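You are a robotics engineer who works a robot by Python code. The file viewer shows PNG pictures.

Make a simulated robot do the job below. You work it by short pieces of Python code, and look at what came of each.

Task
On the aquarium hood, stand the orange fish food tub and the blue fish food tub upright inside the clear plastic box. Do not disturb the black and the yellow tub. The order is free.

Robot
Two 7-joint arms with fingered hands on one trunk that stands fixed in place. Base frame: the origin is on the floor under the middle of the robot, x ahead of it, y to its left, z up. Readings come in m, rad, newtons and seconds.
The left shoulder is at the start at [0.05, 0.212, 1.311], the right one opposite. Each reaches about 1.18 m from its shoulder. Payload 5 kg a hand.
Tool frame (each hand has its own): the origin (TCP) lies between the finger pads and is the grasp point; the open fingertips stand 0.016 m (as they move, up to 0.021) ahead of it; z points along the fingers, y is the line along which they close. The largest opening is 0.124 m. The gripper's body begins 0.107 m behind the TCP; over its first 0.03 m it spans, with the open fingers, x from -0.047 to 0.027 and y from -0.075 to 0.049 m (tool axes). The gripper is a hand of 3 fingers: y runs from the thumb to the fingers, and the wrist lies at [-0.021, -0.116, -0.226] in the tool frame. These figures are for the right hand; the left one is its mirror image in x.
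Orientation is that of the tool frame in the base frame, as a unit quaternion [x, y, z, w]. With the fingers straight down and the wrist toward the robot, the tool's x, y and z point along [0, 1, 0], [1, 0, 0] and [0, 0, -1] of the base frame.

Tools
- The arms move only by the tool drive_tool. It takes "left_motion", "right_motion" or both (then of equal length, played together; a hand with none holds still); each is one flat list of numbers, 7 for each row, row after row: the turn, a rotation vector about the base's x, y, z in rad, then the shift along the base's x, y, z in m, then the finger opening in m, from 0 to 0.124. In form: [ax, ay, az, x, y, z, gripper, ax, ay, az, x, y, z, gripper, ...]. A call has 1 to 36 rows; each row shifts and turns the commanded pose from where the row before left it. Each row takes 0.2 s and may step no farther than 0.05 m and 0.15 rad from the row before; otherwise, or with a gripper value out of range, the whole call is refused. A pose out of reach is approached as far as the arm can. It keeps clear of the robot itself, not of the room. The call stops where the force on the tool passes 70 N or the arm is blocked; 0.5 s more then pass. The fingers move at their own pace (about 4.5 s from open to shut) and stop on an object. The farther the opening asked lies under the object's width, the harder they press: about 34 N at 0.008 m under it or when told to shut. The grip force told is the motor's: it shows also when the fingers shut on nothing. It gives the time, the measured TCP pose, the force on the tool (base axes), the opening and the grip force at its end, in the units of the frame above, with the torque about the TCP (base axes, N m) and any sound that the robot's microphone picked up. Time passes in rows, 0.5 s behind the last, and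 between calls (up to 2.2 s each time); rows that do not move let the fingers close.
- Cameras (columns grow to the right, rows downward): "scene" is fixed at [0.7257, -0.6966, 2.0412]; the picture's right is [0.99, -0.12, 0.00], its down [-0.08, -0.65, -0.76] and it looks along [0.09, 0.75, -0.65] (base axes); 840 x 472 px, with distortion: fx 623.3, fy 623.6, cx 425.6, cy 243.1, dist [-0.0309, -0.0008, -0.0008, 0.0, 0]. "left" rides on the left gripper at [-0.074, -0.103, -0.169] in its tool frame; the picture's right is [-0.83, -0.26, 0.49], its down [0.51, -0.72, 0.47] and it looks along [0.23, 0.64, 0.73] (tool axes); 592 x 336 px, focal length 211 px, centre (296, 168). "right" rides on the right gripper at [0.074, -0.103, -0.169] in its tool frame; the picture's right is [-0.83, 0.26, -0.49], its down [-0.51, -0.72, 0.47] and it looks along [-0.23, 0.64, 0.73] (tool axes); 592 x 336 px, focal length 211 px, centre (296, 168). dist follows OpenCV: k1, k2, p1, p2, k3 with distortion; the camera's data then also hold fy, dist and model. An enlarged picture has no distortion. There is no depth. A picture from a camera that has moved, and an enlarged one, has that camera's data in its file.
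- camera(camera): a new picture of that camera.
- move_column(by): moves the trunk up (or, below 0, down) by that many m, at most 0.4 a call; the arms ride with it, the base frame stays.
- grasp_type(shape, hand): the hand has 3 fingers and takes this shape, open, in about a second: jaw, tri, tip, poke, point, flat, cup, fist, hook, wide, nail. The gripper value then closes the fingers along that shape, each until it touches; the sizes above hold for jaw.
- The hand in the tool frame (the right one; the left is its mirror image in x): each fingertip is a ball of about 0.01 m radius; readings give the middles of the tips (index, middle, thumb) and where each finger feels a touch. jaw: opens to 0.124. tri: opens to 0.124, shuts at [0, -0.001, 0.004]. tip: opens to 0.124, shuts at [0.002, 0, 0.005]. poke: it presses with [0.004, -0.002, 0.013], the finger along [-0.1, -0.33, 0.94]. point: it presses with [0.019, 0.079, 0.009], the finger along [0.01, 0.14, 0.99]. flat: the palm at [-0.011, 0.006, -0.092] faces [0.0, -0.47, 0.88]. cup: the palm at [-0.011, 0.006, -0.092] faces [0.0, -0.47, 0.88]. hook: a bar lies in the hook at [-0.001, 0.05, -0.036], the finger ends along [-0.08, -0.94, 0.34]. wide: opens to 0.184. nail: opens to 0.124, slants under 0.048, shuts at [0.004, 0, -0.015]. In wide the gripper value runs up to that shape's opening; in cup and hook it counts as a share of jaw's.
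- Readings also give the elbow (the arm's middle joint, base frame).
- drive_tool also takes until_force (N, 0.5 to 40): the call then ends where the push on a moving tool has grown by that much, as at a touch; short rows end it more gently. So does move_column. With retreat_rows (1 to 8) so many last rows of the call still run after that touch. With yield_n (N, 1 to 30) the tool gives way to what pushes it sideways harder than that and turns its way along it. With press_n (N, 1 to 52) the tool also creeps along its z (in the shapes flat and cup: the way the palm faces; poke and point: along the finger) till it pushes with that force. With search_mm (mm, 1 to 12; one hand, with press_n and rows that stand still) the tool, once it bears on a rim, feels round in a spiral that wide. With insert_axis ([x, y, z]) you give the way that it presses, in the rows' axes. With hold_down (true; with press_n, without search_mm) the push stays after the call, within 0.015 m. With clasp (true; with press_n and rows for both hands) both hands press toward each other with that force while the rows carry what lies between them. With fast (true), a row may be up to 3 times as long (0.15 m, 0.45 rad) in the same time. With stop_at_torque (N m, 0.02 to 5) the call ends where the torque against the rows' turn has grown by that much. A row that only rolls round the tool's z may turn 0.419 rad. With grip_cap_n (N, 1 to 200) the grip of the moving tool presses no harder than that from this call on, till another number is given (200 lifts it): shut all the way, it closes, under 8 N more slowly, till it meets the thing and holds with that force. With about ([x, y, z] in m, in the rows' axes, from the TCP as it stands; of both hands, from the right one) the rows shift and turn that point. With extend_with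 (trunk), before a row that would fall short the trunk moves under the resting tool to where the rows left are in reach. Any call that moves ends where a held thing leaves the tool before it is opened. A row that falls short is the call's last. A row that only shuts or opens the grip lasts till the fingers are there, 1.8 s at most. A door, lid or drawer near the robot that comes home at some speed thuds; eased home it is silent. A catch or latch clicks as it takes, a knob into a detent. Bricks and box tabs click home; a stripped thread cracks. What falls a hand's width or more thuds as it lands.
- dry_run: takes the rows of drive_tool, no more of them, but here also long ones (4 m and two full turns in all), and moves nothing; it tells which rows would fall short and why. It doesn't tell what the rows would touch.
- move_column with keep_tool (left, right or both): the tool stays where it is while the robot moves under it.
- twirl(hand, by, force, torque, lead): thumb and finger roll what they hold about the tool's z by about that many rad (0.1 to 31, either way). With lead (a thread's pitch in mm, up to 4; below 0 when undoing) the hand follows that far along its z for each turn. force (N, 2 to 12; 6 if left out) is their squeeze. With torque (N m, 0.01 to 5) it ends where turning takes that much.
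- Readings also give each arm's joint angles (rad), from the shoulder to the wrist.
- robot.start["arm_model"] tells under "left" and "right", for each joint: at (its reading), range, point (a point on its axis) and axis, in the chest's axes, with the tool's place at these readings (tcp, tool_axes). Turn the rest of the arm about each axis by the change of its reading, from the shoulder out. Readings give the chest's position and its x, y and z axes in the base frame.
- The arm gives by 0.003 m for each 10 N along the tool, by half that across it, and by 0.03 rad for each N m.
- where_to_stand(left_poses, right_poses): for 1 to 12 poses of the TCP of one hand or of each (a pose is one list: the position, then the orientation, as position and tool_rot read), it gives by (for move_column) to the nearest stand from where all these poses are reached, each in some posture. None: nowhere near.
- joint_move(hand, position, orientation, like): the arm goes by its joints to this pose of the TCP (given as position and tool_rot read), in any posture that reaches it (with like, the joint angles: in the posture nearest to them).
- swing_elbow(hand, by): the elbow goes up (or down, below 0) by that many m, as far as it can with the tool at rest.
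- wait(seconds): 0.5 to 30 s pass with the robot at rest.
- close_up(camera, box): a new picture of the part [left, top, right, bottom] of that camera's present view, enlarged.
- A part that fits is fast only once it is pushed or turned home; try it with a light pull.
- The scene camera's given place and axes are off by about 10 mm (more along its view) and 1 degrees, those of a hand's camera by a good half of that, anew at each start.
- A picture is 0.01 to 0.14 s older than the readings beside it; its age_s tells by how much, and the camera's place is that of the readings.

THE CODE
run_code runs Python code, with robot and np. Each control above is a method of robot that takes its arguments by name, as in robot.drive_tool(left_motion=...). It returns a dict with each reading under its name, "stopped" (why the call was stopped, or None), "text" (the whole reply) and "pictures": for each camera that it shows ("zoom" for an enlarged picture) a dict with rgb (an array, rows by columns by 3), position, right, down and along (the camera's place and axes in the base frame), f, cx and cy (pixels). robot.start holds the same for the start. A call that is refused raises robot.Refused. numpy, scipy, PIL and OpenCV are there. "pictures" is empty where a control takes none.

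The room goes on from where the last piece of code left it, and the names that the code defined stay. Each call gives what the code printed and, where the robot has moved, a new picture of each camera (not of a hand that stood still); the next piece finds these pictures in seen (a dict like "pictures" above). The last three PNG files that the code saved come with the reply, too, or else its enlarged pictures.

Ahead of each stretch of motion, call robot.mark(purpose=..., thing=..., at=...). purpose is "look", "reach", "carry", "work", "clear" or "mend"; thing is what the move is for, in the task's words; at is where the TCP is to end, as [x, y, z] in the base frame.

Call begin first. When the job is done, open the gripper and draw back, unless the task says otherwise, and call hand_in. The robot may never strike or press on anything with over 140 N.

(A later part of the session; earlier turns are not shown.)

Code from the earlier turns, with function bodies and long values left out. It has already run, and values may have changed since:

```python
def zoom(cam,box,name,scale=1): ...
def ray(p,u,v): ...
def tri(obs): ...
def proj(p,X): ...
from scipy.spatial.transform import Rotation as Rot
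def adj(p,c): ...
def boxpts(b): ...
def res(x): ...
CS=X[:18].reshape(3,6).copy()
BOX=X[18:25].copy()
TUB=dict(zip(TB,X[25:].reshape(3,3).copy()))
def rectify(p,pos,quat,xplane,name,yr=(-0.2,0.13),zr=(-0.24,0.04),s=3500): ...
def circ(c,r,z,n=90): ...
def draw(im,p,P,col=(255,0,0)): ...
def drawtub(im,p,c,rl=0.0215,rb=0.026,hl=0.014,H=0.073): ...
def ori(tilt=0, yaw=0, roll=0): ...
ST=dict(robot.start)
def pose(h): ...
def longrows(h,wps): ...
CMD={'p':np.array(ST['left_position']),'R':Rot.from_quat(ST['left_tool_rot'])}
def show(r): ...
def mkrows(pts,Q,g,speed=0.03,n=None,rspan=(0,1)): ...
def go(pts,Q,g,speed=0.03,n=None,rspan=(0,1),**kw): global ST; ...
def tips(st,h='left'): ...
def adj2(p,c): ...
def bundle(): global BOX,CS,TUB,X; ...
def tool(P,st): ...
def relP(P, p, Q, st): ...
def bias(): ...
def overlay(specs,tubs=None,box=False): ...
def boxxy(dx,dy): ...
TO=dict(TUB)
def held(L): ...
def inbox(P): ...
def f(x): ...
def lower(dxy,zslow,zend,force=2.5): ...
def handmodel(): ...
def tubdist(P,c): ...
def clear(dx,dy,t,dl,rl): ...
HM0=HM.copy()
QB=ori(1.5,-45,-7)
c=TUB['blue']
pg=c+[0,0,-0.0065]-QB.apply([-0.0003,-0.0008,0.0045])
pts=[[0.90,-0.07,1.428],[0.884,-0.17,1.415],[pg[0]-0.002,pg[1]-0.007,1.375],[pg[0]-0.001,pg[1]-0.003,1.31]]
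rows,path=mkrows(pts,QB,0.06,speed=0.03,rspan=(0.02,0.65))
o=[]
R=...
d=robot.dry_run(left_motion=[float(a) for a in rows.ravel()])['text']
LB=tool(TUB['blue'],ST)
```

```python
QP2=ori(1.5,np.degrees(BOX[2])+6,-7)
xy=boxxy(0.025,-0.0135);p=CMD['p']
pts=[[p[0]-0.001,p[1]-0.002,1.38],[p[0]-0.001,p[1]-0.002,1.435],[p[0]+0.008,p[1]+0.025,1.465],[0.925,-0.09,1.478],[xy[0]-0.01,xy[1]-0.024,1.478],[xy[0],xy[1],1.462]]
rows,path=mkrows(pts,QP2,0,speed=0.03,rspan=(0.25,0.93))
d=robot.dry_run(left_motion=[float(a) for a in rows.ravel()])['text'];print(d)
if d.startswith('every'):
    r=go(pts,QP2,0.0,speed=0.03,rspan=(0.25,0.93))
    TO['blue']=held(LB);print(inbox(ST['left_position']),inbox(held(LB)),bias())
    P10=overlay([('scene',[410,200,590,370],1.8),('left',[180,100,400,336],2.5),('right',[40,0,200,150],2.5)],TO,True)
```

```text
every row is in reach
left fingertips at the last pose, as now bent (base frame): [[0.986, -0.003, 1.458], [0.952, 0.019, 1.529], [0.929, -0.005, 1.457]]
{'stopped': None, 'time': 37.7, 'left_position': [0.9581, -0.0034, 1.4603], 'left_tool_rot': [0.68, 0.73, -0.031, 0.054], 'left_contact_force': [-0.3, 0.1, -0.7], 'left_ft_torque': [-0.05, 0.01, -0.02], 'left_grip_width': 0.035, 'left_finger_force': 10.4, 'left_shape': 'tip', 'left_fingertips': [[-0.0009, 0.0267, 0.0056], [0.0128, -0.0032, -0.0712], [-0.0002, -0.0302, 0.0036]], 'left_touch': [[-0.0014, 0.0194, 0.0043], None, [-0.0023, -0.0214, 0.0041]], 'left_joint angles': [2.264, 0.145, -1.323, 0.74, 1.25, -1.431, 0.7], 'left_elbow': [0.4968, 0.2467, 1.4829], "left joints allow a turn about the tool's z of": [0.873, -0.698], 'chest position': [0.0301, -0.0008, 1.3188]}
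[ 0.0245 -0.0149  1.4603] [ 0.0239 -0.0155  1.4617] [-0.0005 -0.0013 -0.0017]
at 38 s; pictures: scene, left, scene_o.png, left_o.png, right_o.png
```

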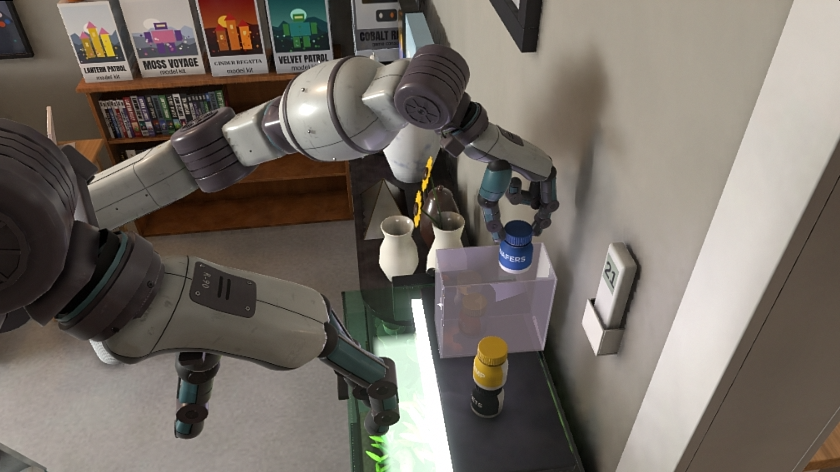

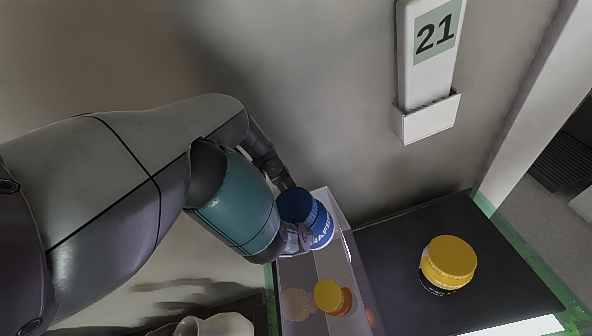

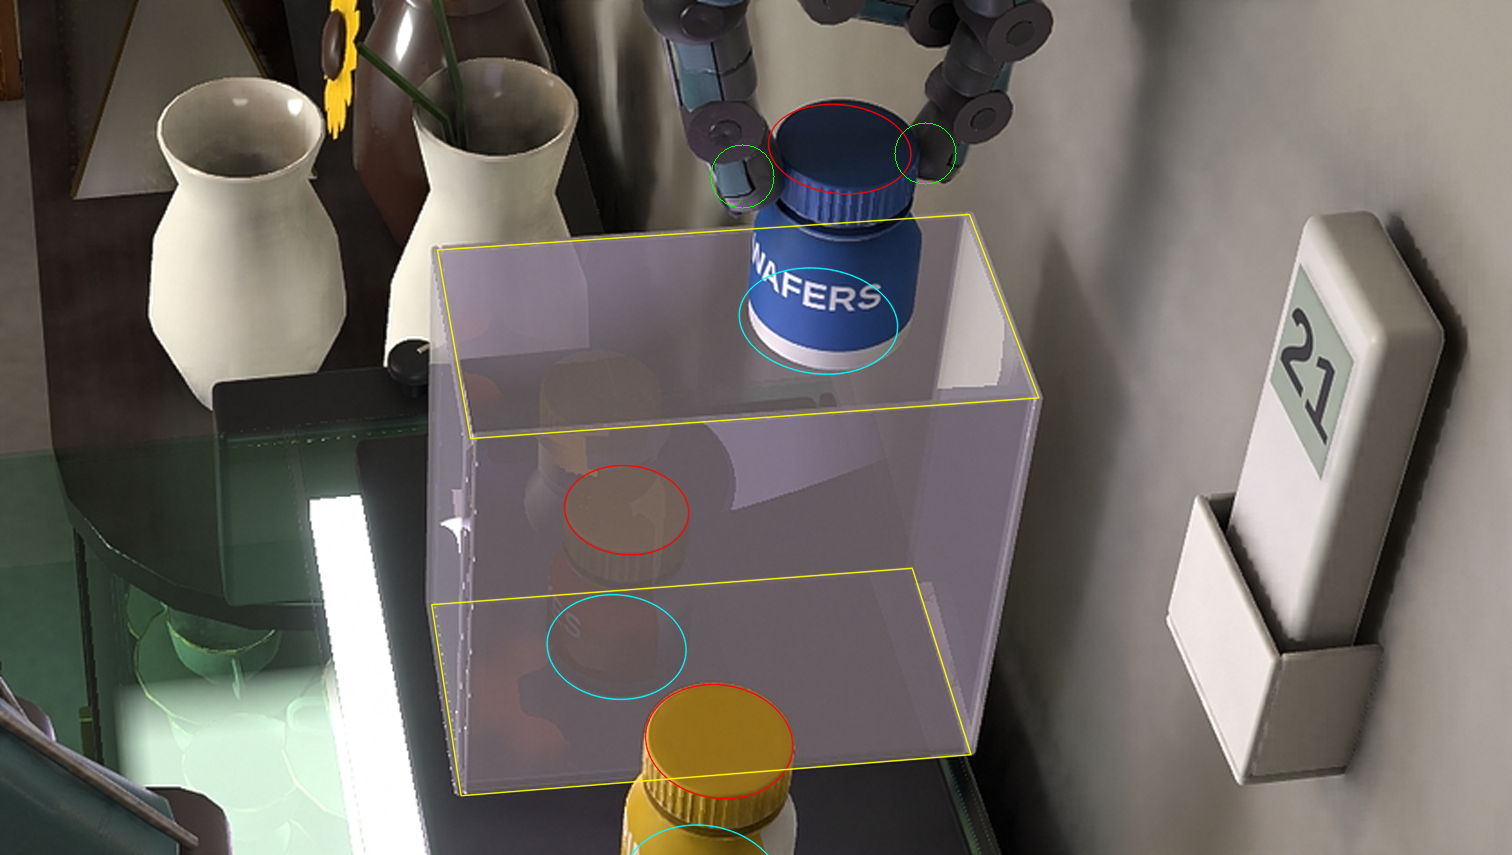

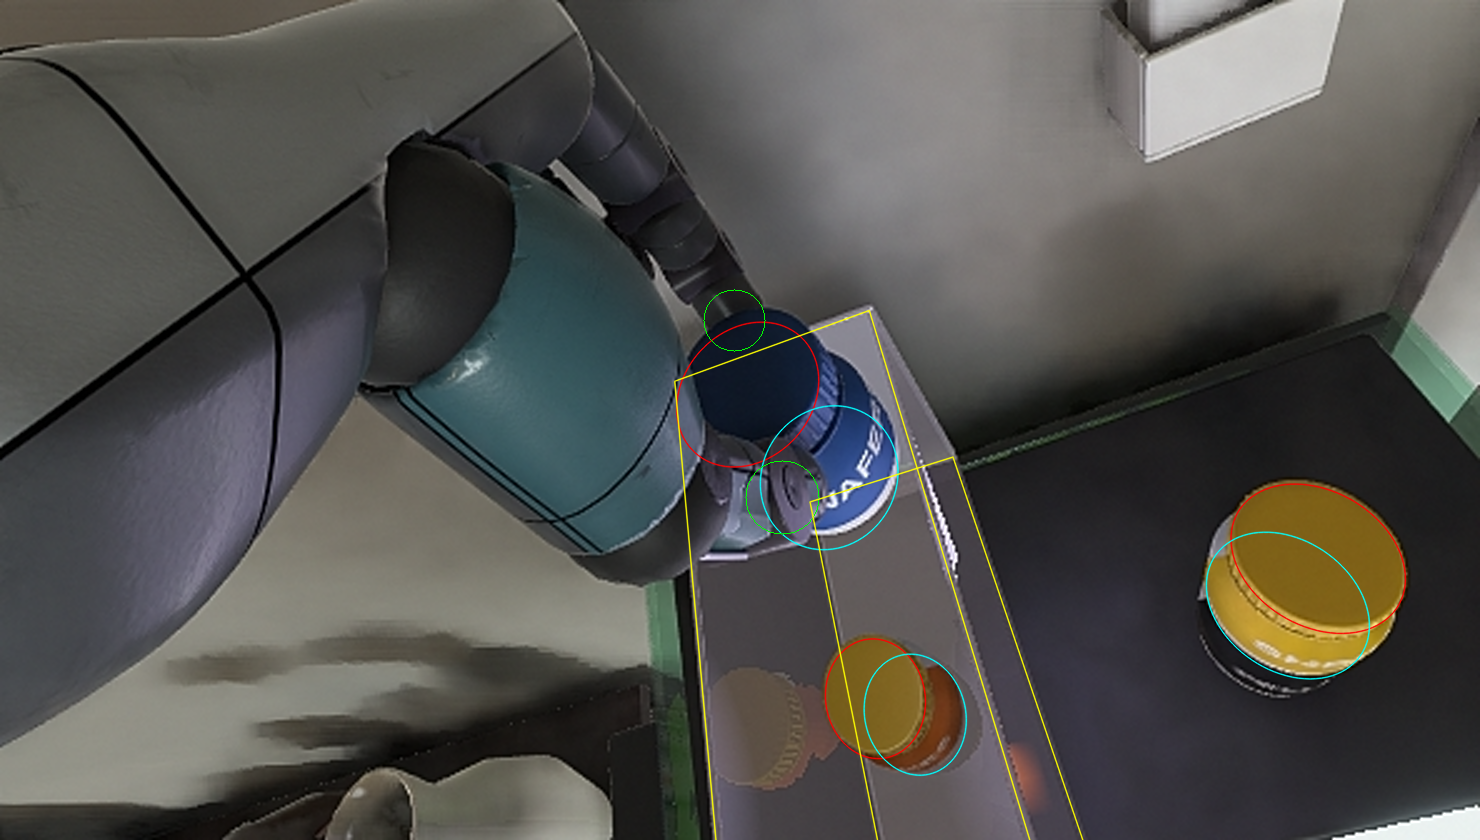

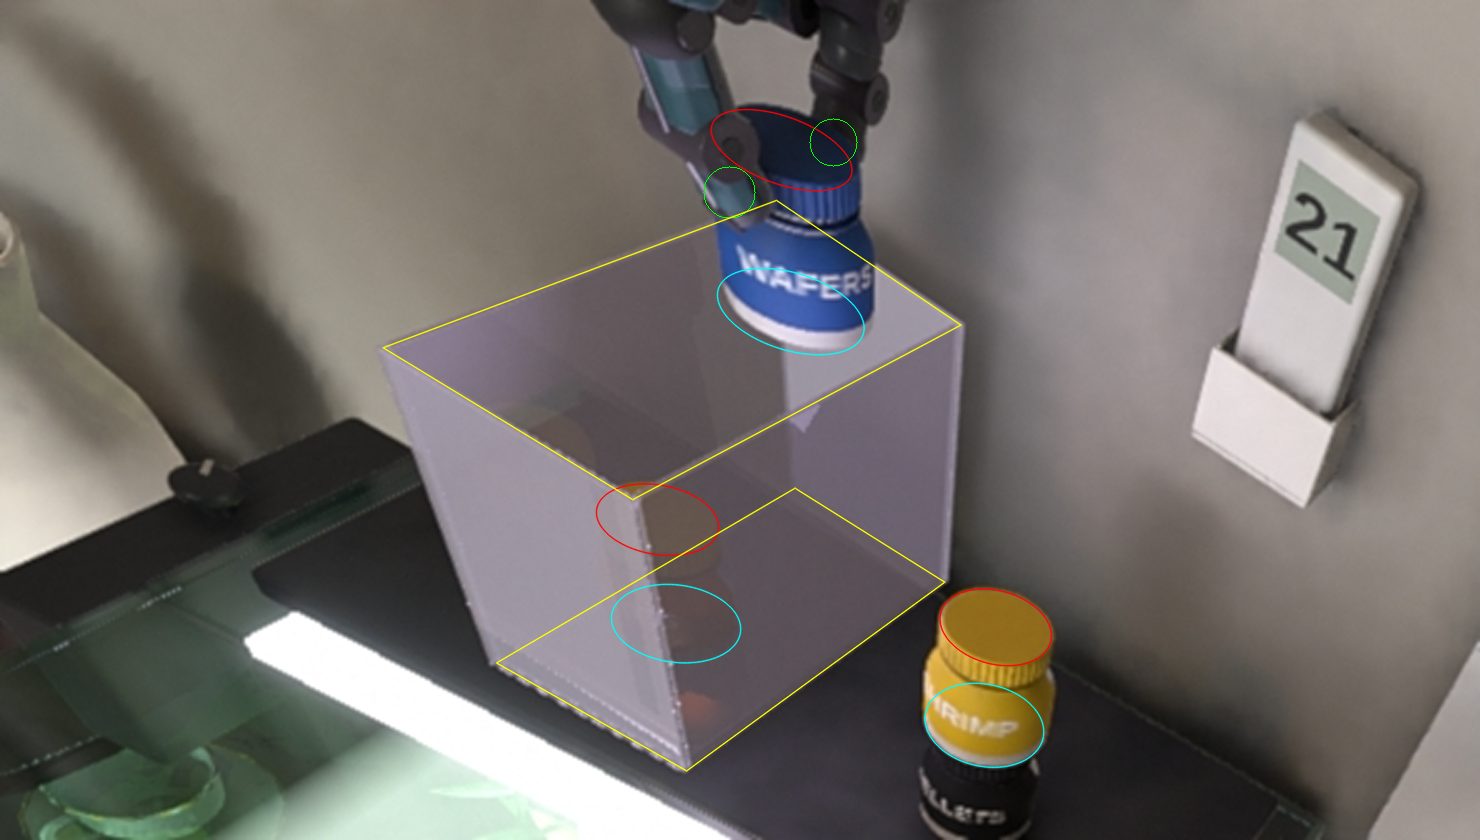

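```python
xy=boxxy(0.0232,-0.011)
r=go([[xy[0],xy[1],1.452],[xy[0],xy[1]-0.001,1.40],[xy[0],xy[1]-0.0015,1.325]],QP2,0.0,speed=0.018)
TO['blue']=held(LB);print(inbox(ST['left_position']),inbox(held(LB)),bias())
P11=overlay([('scene',[410,200,590,370],1.8),('left',[130,70,400,336],2.5),('right',[40,0,200,150],2.5)],TO,True)
```

```text
{'stopped': None, 'time': 40.7, 'left_position': [0.9566, 0.0002, 1.3242], 'left_tool_rot': [0.68, 0.73, -0.031, 0.054], 'left_contact_force': [-0.4, -0.3, 0.4], 'left_ft_torque': [-0.01, -0.01, -0.02], 'left_grip_width': 0.0356, 'left_finger_force': 10.0, 'left_shape': 'tip', 'left_fingertips': [[-0.0009, 0.0267, 0.0056], [0.0128, -0.0032, -0.0712], [0.0003, -0.0293, 0.0043]], 'left_touch': [[-0.0011, 0.02, 0.0048], None, [-0.0012, -0.0211, 0.0033]], 'left_joint angles': [2.105, 0.284, -1.386, 1.047, 1.182, -1.337, 0.883], 'left_elbow': [0.5087, 0.3128, 1.4103], "left joints allow a turn about the tool's z of": [1.396, -1.047], 'chest position': [0.0305, 0.0005, 1.3189]}
[ 0.0229 -0.0113  1.3242] [ 0.0223 -0.0119  1.3256] [-0.0003  0.0012 -0.0008]
at 41 s; pictures: scene, left, scene_o.png, left_o.png, right_o.png
```

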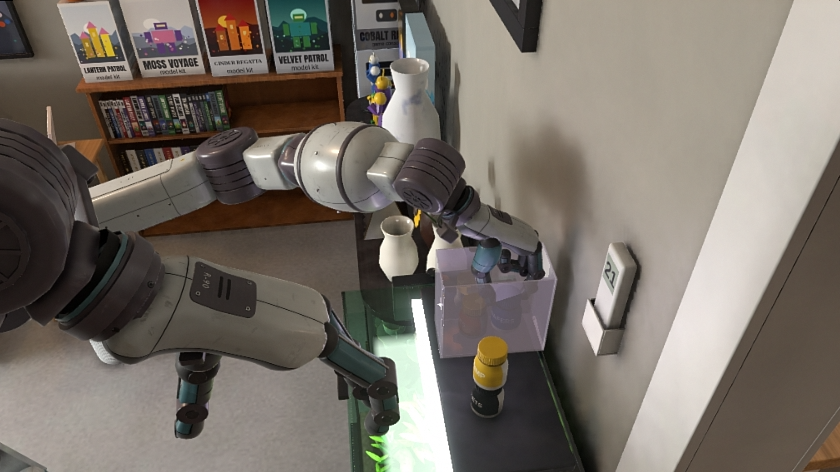

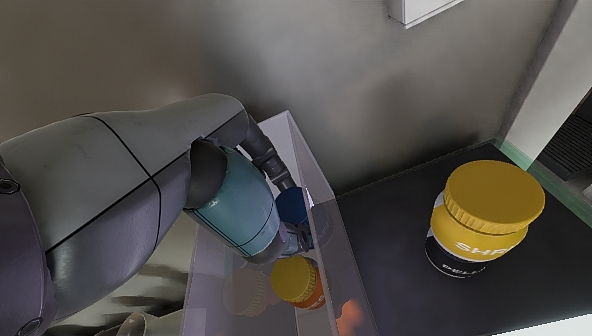

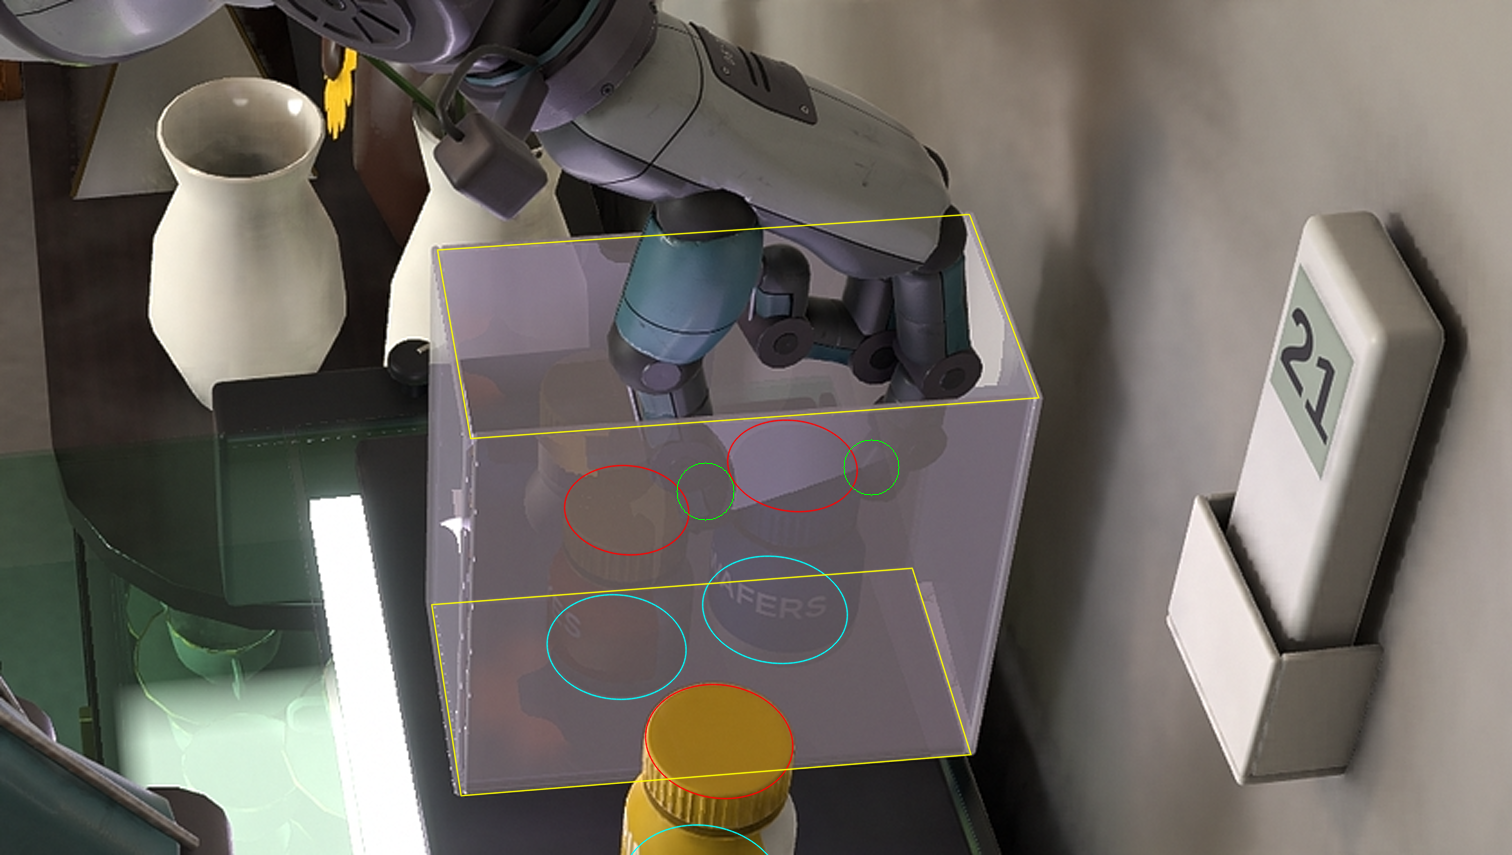

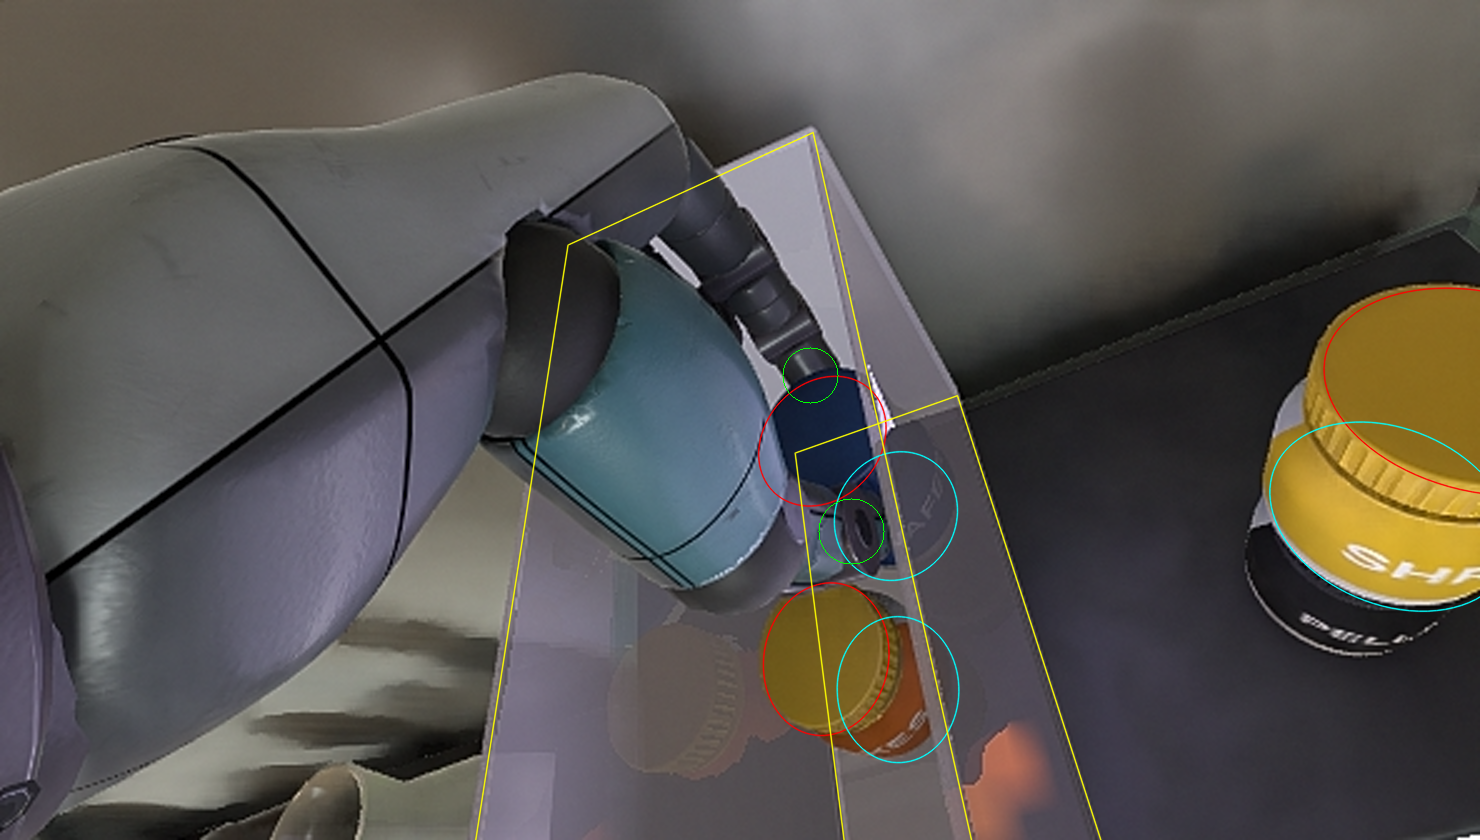

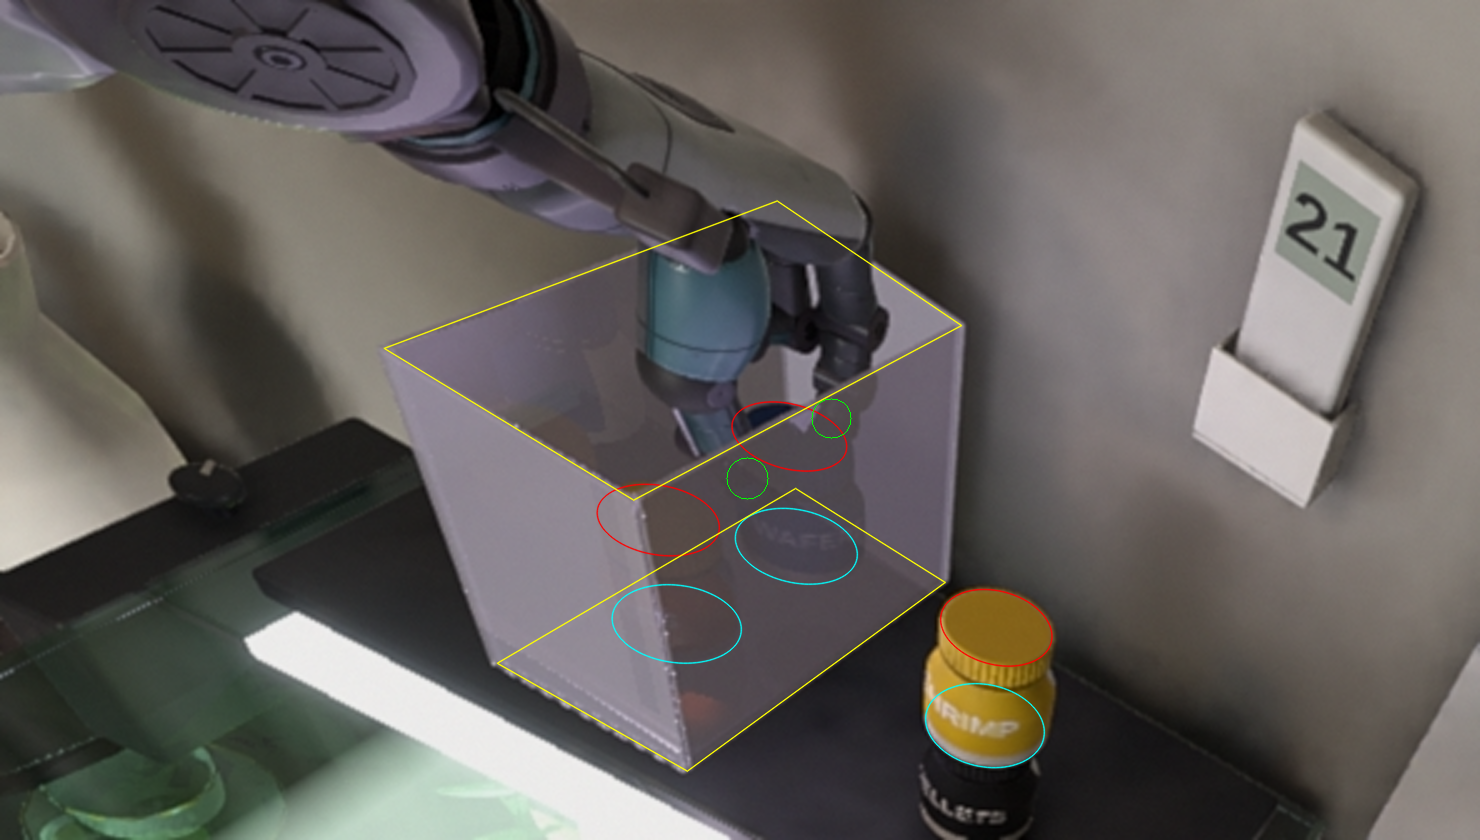

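```python
a,l,b=adj2(P11[0],CS[0]),adj2(P11[1],CS[2]),adj2(P11[2],CS[1])
for n,o in {'thumb MCP face':[(a,659,376),(b,721,398),(l,800,516)],'idx PIP face':[(a,952,375),(b,877,326)],'mid PIP':[(a,879,356),(b,806,331)]}.items():
    x,e=tri(o);print(n,inbox(x),tool(x,ST),e)
for dx,dy in((0.0229,-0.0113),(0.0235,-0.014),(0.025,-0.0145)): print(clear(dx,dy,1.5,6,-7))
```

```text
thumb MCP face [-0.0272 -0.0261  1.3829] [-0.0166 -0.0497 -0.0586] [0.0005, 0.0007, 0.0003]
idx PIP face [ 0.069  -0.018   1.3679] [-0.0166  0.0464 -0.0407] [0.0005, 0.0005]
mid PIP [0.0508 0.0015 1.3591] [ 0.0056  0.0301 -0.035 ] [0.0001, 0.0001]
[ 0.0047 -0.0003  0.0077  0.006  -0.0023  0.0044]
[0.0041 0.0024 0.005  0.0033 0.0004 0.0062]
[0.0026 0.0029 0.0045 0.0028 0.0009 0.0077]
at 41 s; pictures: none, as the robot has not moved
```

```python
r=lower([0.0022,-0.003],1.289,1.279)
TO['blue']=held(LB);print(inbox(ST['left_position']),inbox(held(LB)))
P12=overlay([('scene',[410,200,590,370],1.8),('left',[130,70,400,336],2.5),('right',[40,0,200,150],2.5)],TO,True)
```

```text
{'stopped': "stopped in row 19 (left hand): the force on the tool changed by as much as was asked; the commanded pose now lies on the row's line, as far along as the tool got", 'time': 45.2, 'left_position': [0.9608, -0.0037, 1.2839], 'left_tool_rot': [0.68, 0.73, -0.031, 0.054], 'left_contact_force': [1.0, -0.5, 2.2], 'left_ft_torque': [-0.02, -0.01, 0.0], 'left_grip_width': 0.0361, 'left_finger_force': 9.8, 'left_shape': 'tip', 'left_fingertips': [[-0.0009, 0.0267, 0.0056], [0.0128, -0.0032, -0.0712], [-0.0005, -0.0294, 0.0028]], 'left_touch': [[-0.001, 0.021, 0.0041], None, [-0.0013, -0.0211, 0.0038]], 'left_joint angles': [2.054, 0.293, -1.389, 1.079, 1.143, -1.309, 0.911], 'left_elbow': [0.512, 0.3148, 1.3852], "left joints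 allow a turn about the tool's z of": [1.396, -1.222], 'chest position': [0.0304, 0.0005, 1.3189]}
[ 0.0272 -0.0151  1.2839] [ 0.0267 -0.0157  1.2853]
at 45 s; pictures: scene, left, scene_o.png, left_o.png, right_o.png
```

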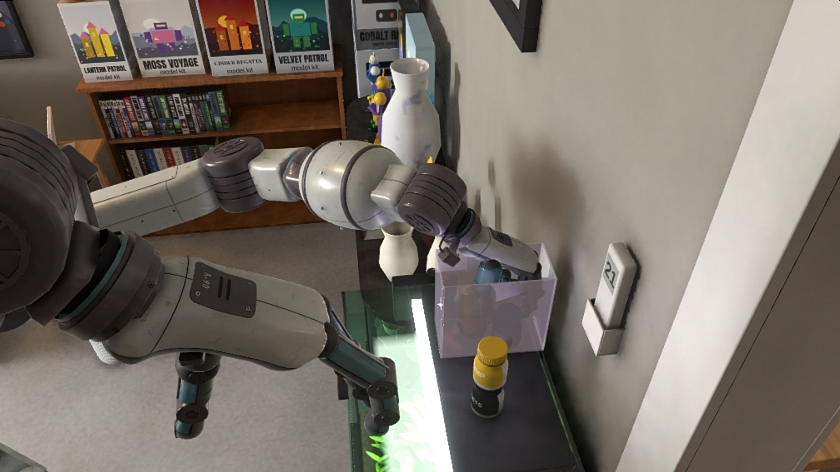

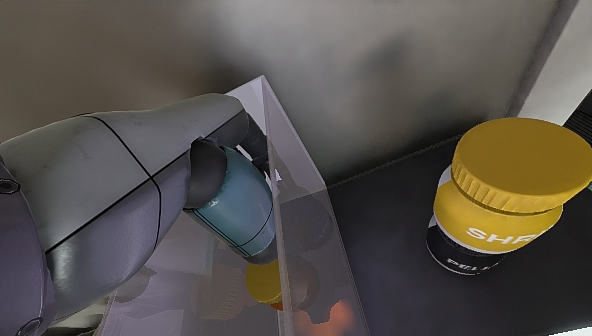

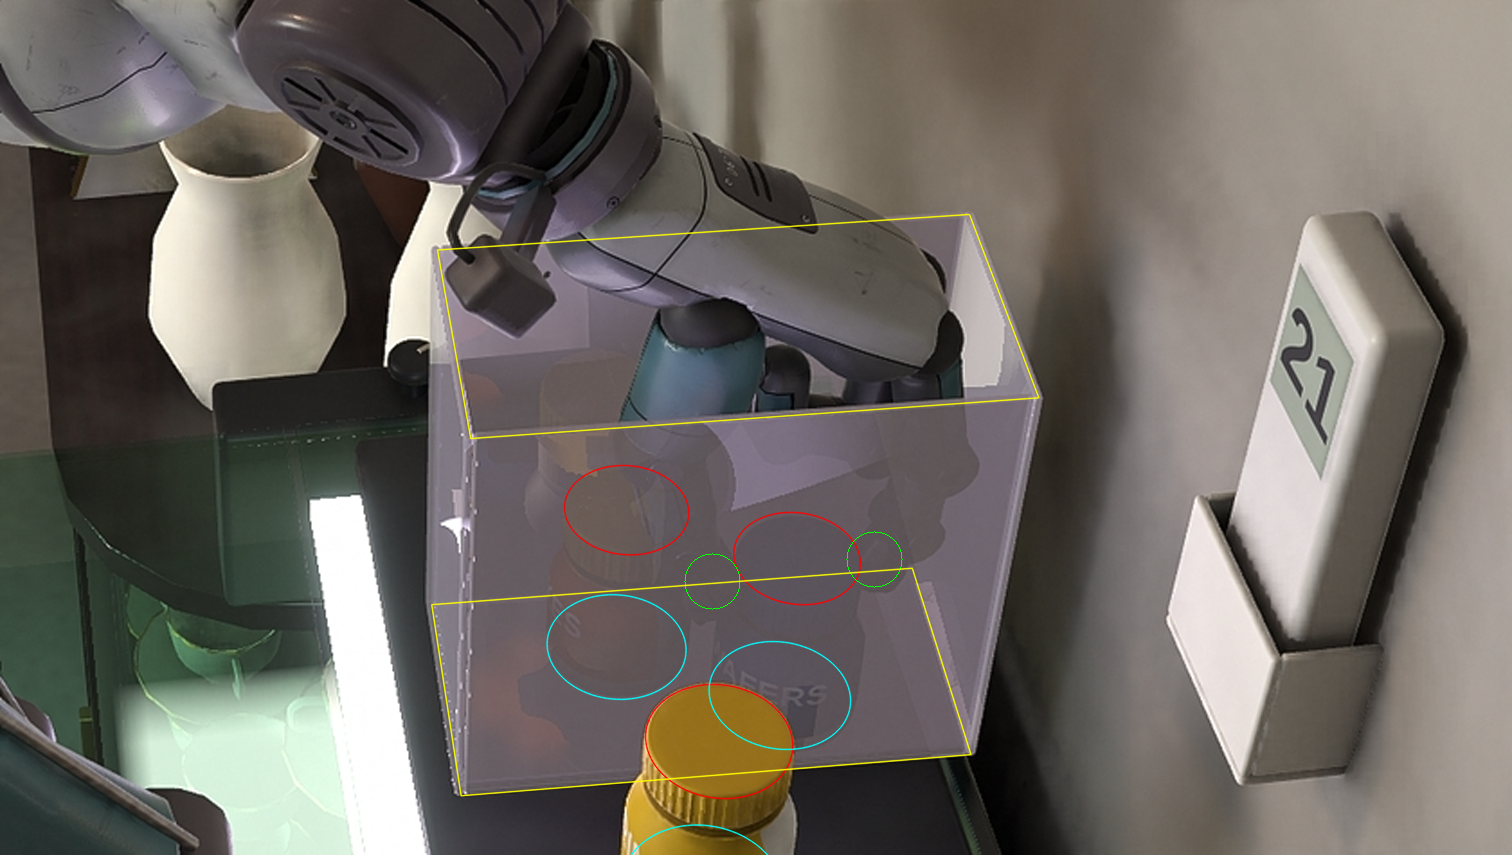

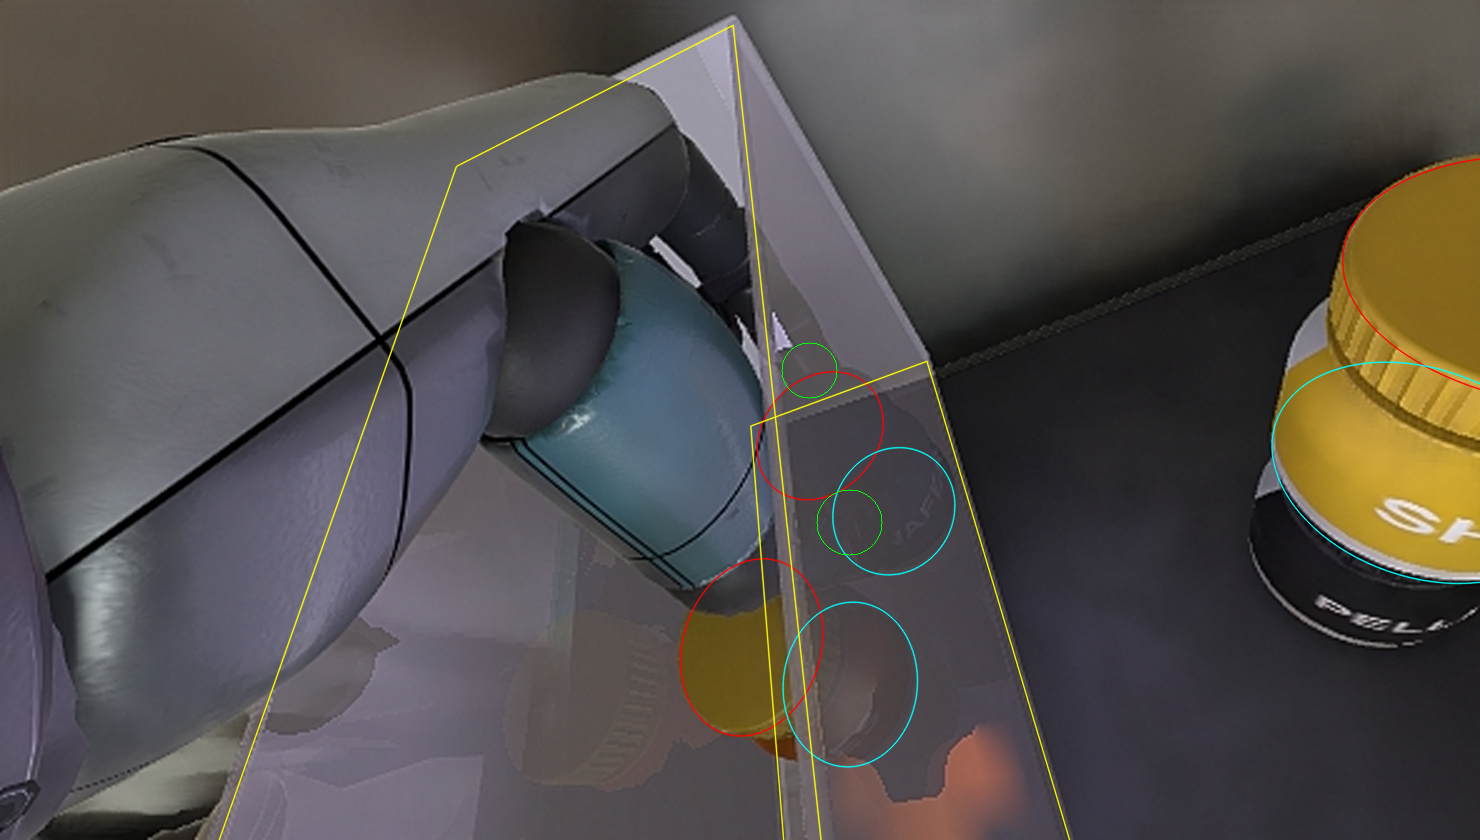

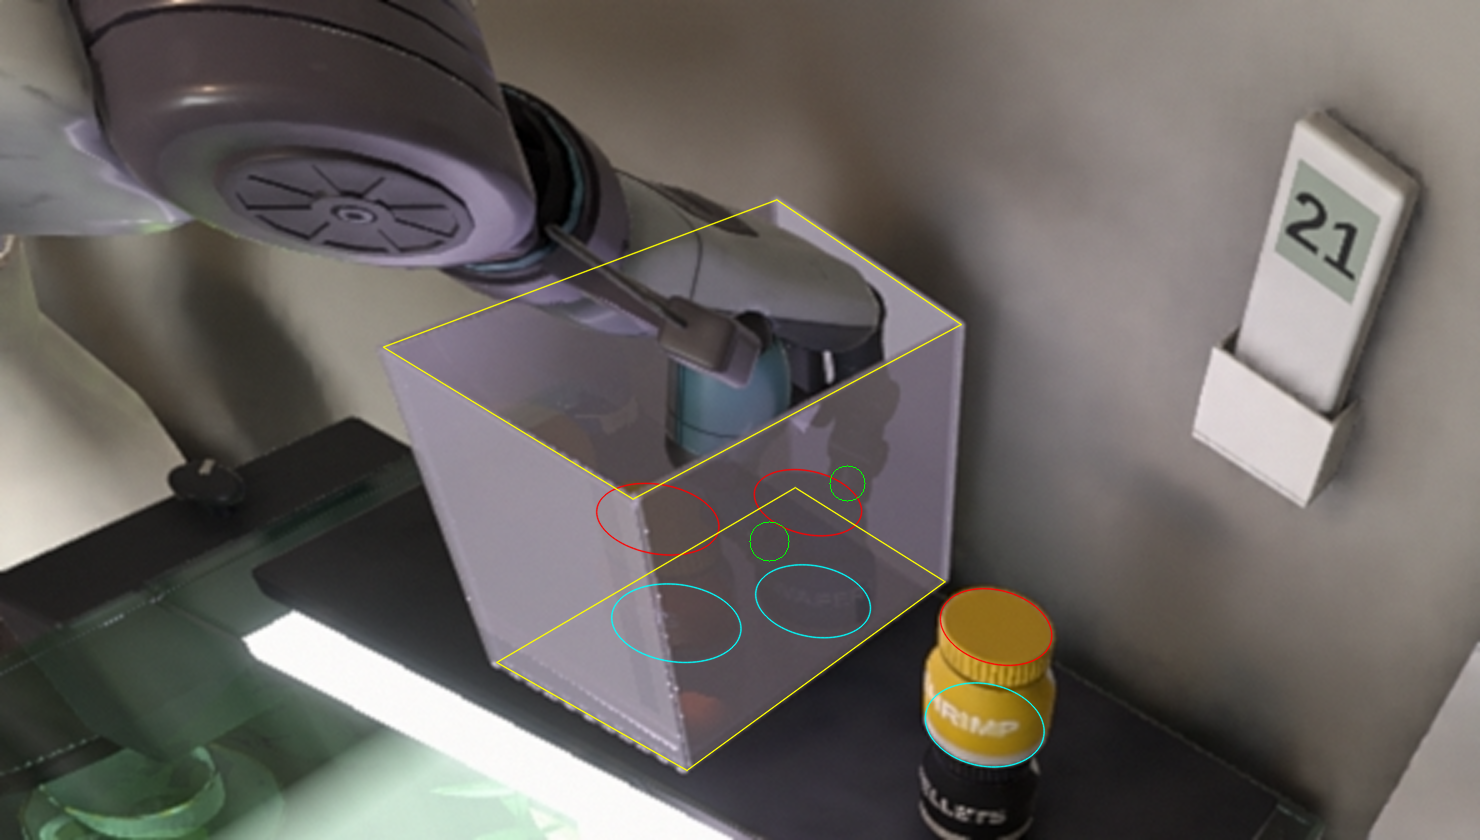

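```python
robot.mark(purpose='clear',thing='blue fish food tub',at=[0.86,0.04,1.50])
r=go([CMD['p']+[-0.001,0,0]],CMD['R'],0.048,n=4)
print(inbox(ST['left_position']),inbox(tips(ST)))
if ST['left_grip_width']>0.045 and r.get('left_touch') is None:
    p=CMD['p']
    r=go([p+[0,0,0.02],p+[-0.003,0.002,0.05],p+[-0.006,0.004,0.10],p+[-0.012,0.007,0.14],[0.86,0.04,1.50]],CMD['R'],0.048,speed=0.025)
P13=overlay([('scene',[410,230,590,430],1.8),('left',[200,100,520,300],2.5),('right',[60,20,220,180],2.5)],TO,True)
```

```text
{'stopped': None, 'time': 47.0, 'left_position': [0.9591, -0.0031, 1.2821], 'left_tool_rot': [0.68, 0.73, -0.031, 0.054], 'left_contact_force': [-0.8, -0.6, 0.3], 'left_ft_torque': [0.03, -0.02, 0.02], 'left_grip_width': 0.048, 'left_finger_force': 0.0, 'left_shape': 'tip', 'left_fingertips': [[-0.0003, 0.0331, 0.0045], [0.0133, -0.0045, -0.0581], [0.0002, -0.0354, 0.0037]], 'left_joint angles': [2.053, 0.295, -1.389, 1.082, 1.141, -1.307, 0.915], 'left_elbow': [0.5118, 0.3144, 1.3842], "left joints allow a turn about the tool's z of": [1.396, -1.222], 'chest position': [0.0305, 0.0005, 1.3189]}
[ 0.0255 -0.0145  1.2821] [[ 0.0586 -0.0118  1.2786]
 [ 0.0173  0.005   1.338 ]
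 [-0.0095 -0.0185  1.2774]]
{'stopped': None, 'time': 50.7, 'left_position': [0.8604, 0.04, 1.4961], 'left_tool_rot': [0.68, 0.73, -0.031, 0.054], 'left_contact_force': [0.0, -0.2, -0.4], 'left_ft_torque': [0.0, 0.05, 0.01], 'left_grip_width': 0.0482, 'left_finger_force': 0.0, 'left_shape': 'tip', 'left_fingertips': [[-0.0003, 0.0331, 0.0045], [0.0126, -0.0037, -0.0566], [0.0002, -0.0354, 0.0037]], 'left_joint angles': [2.281, 0.377, -1.272, 1.178, 1.274, -1.585, 0.881], 'left_elbow': [0.4732, 0.3559, 1.4891], "left joints allow a turn about the tool's z of": [1.571, -1.396], 'chest position': [0.0305, 0.0006, 1.3194]}
at 51 s; pictures: scene, left, scene_o.png, left_o.png, right_o.png
```

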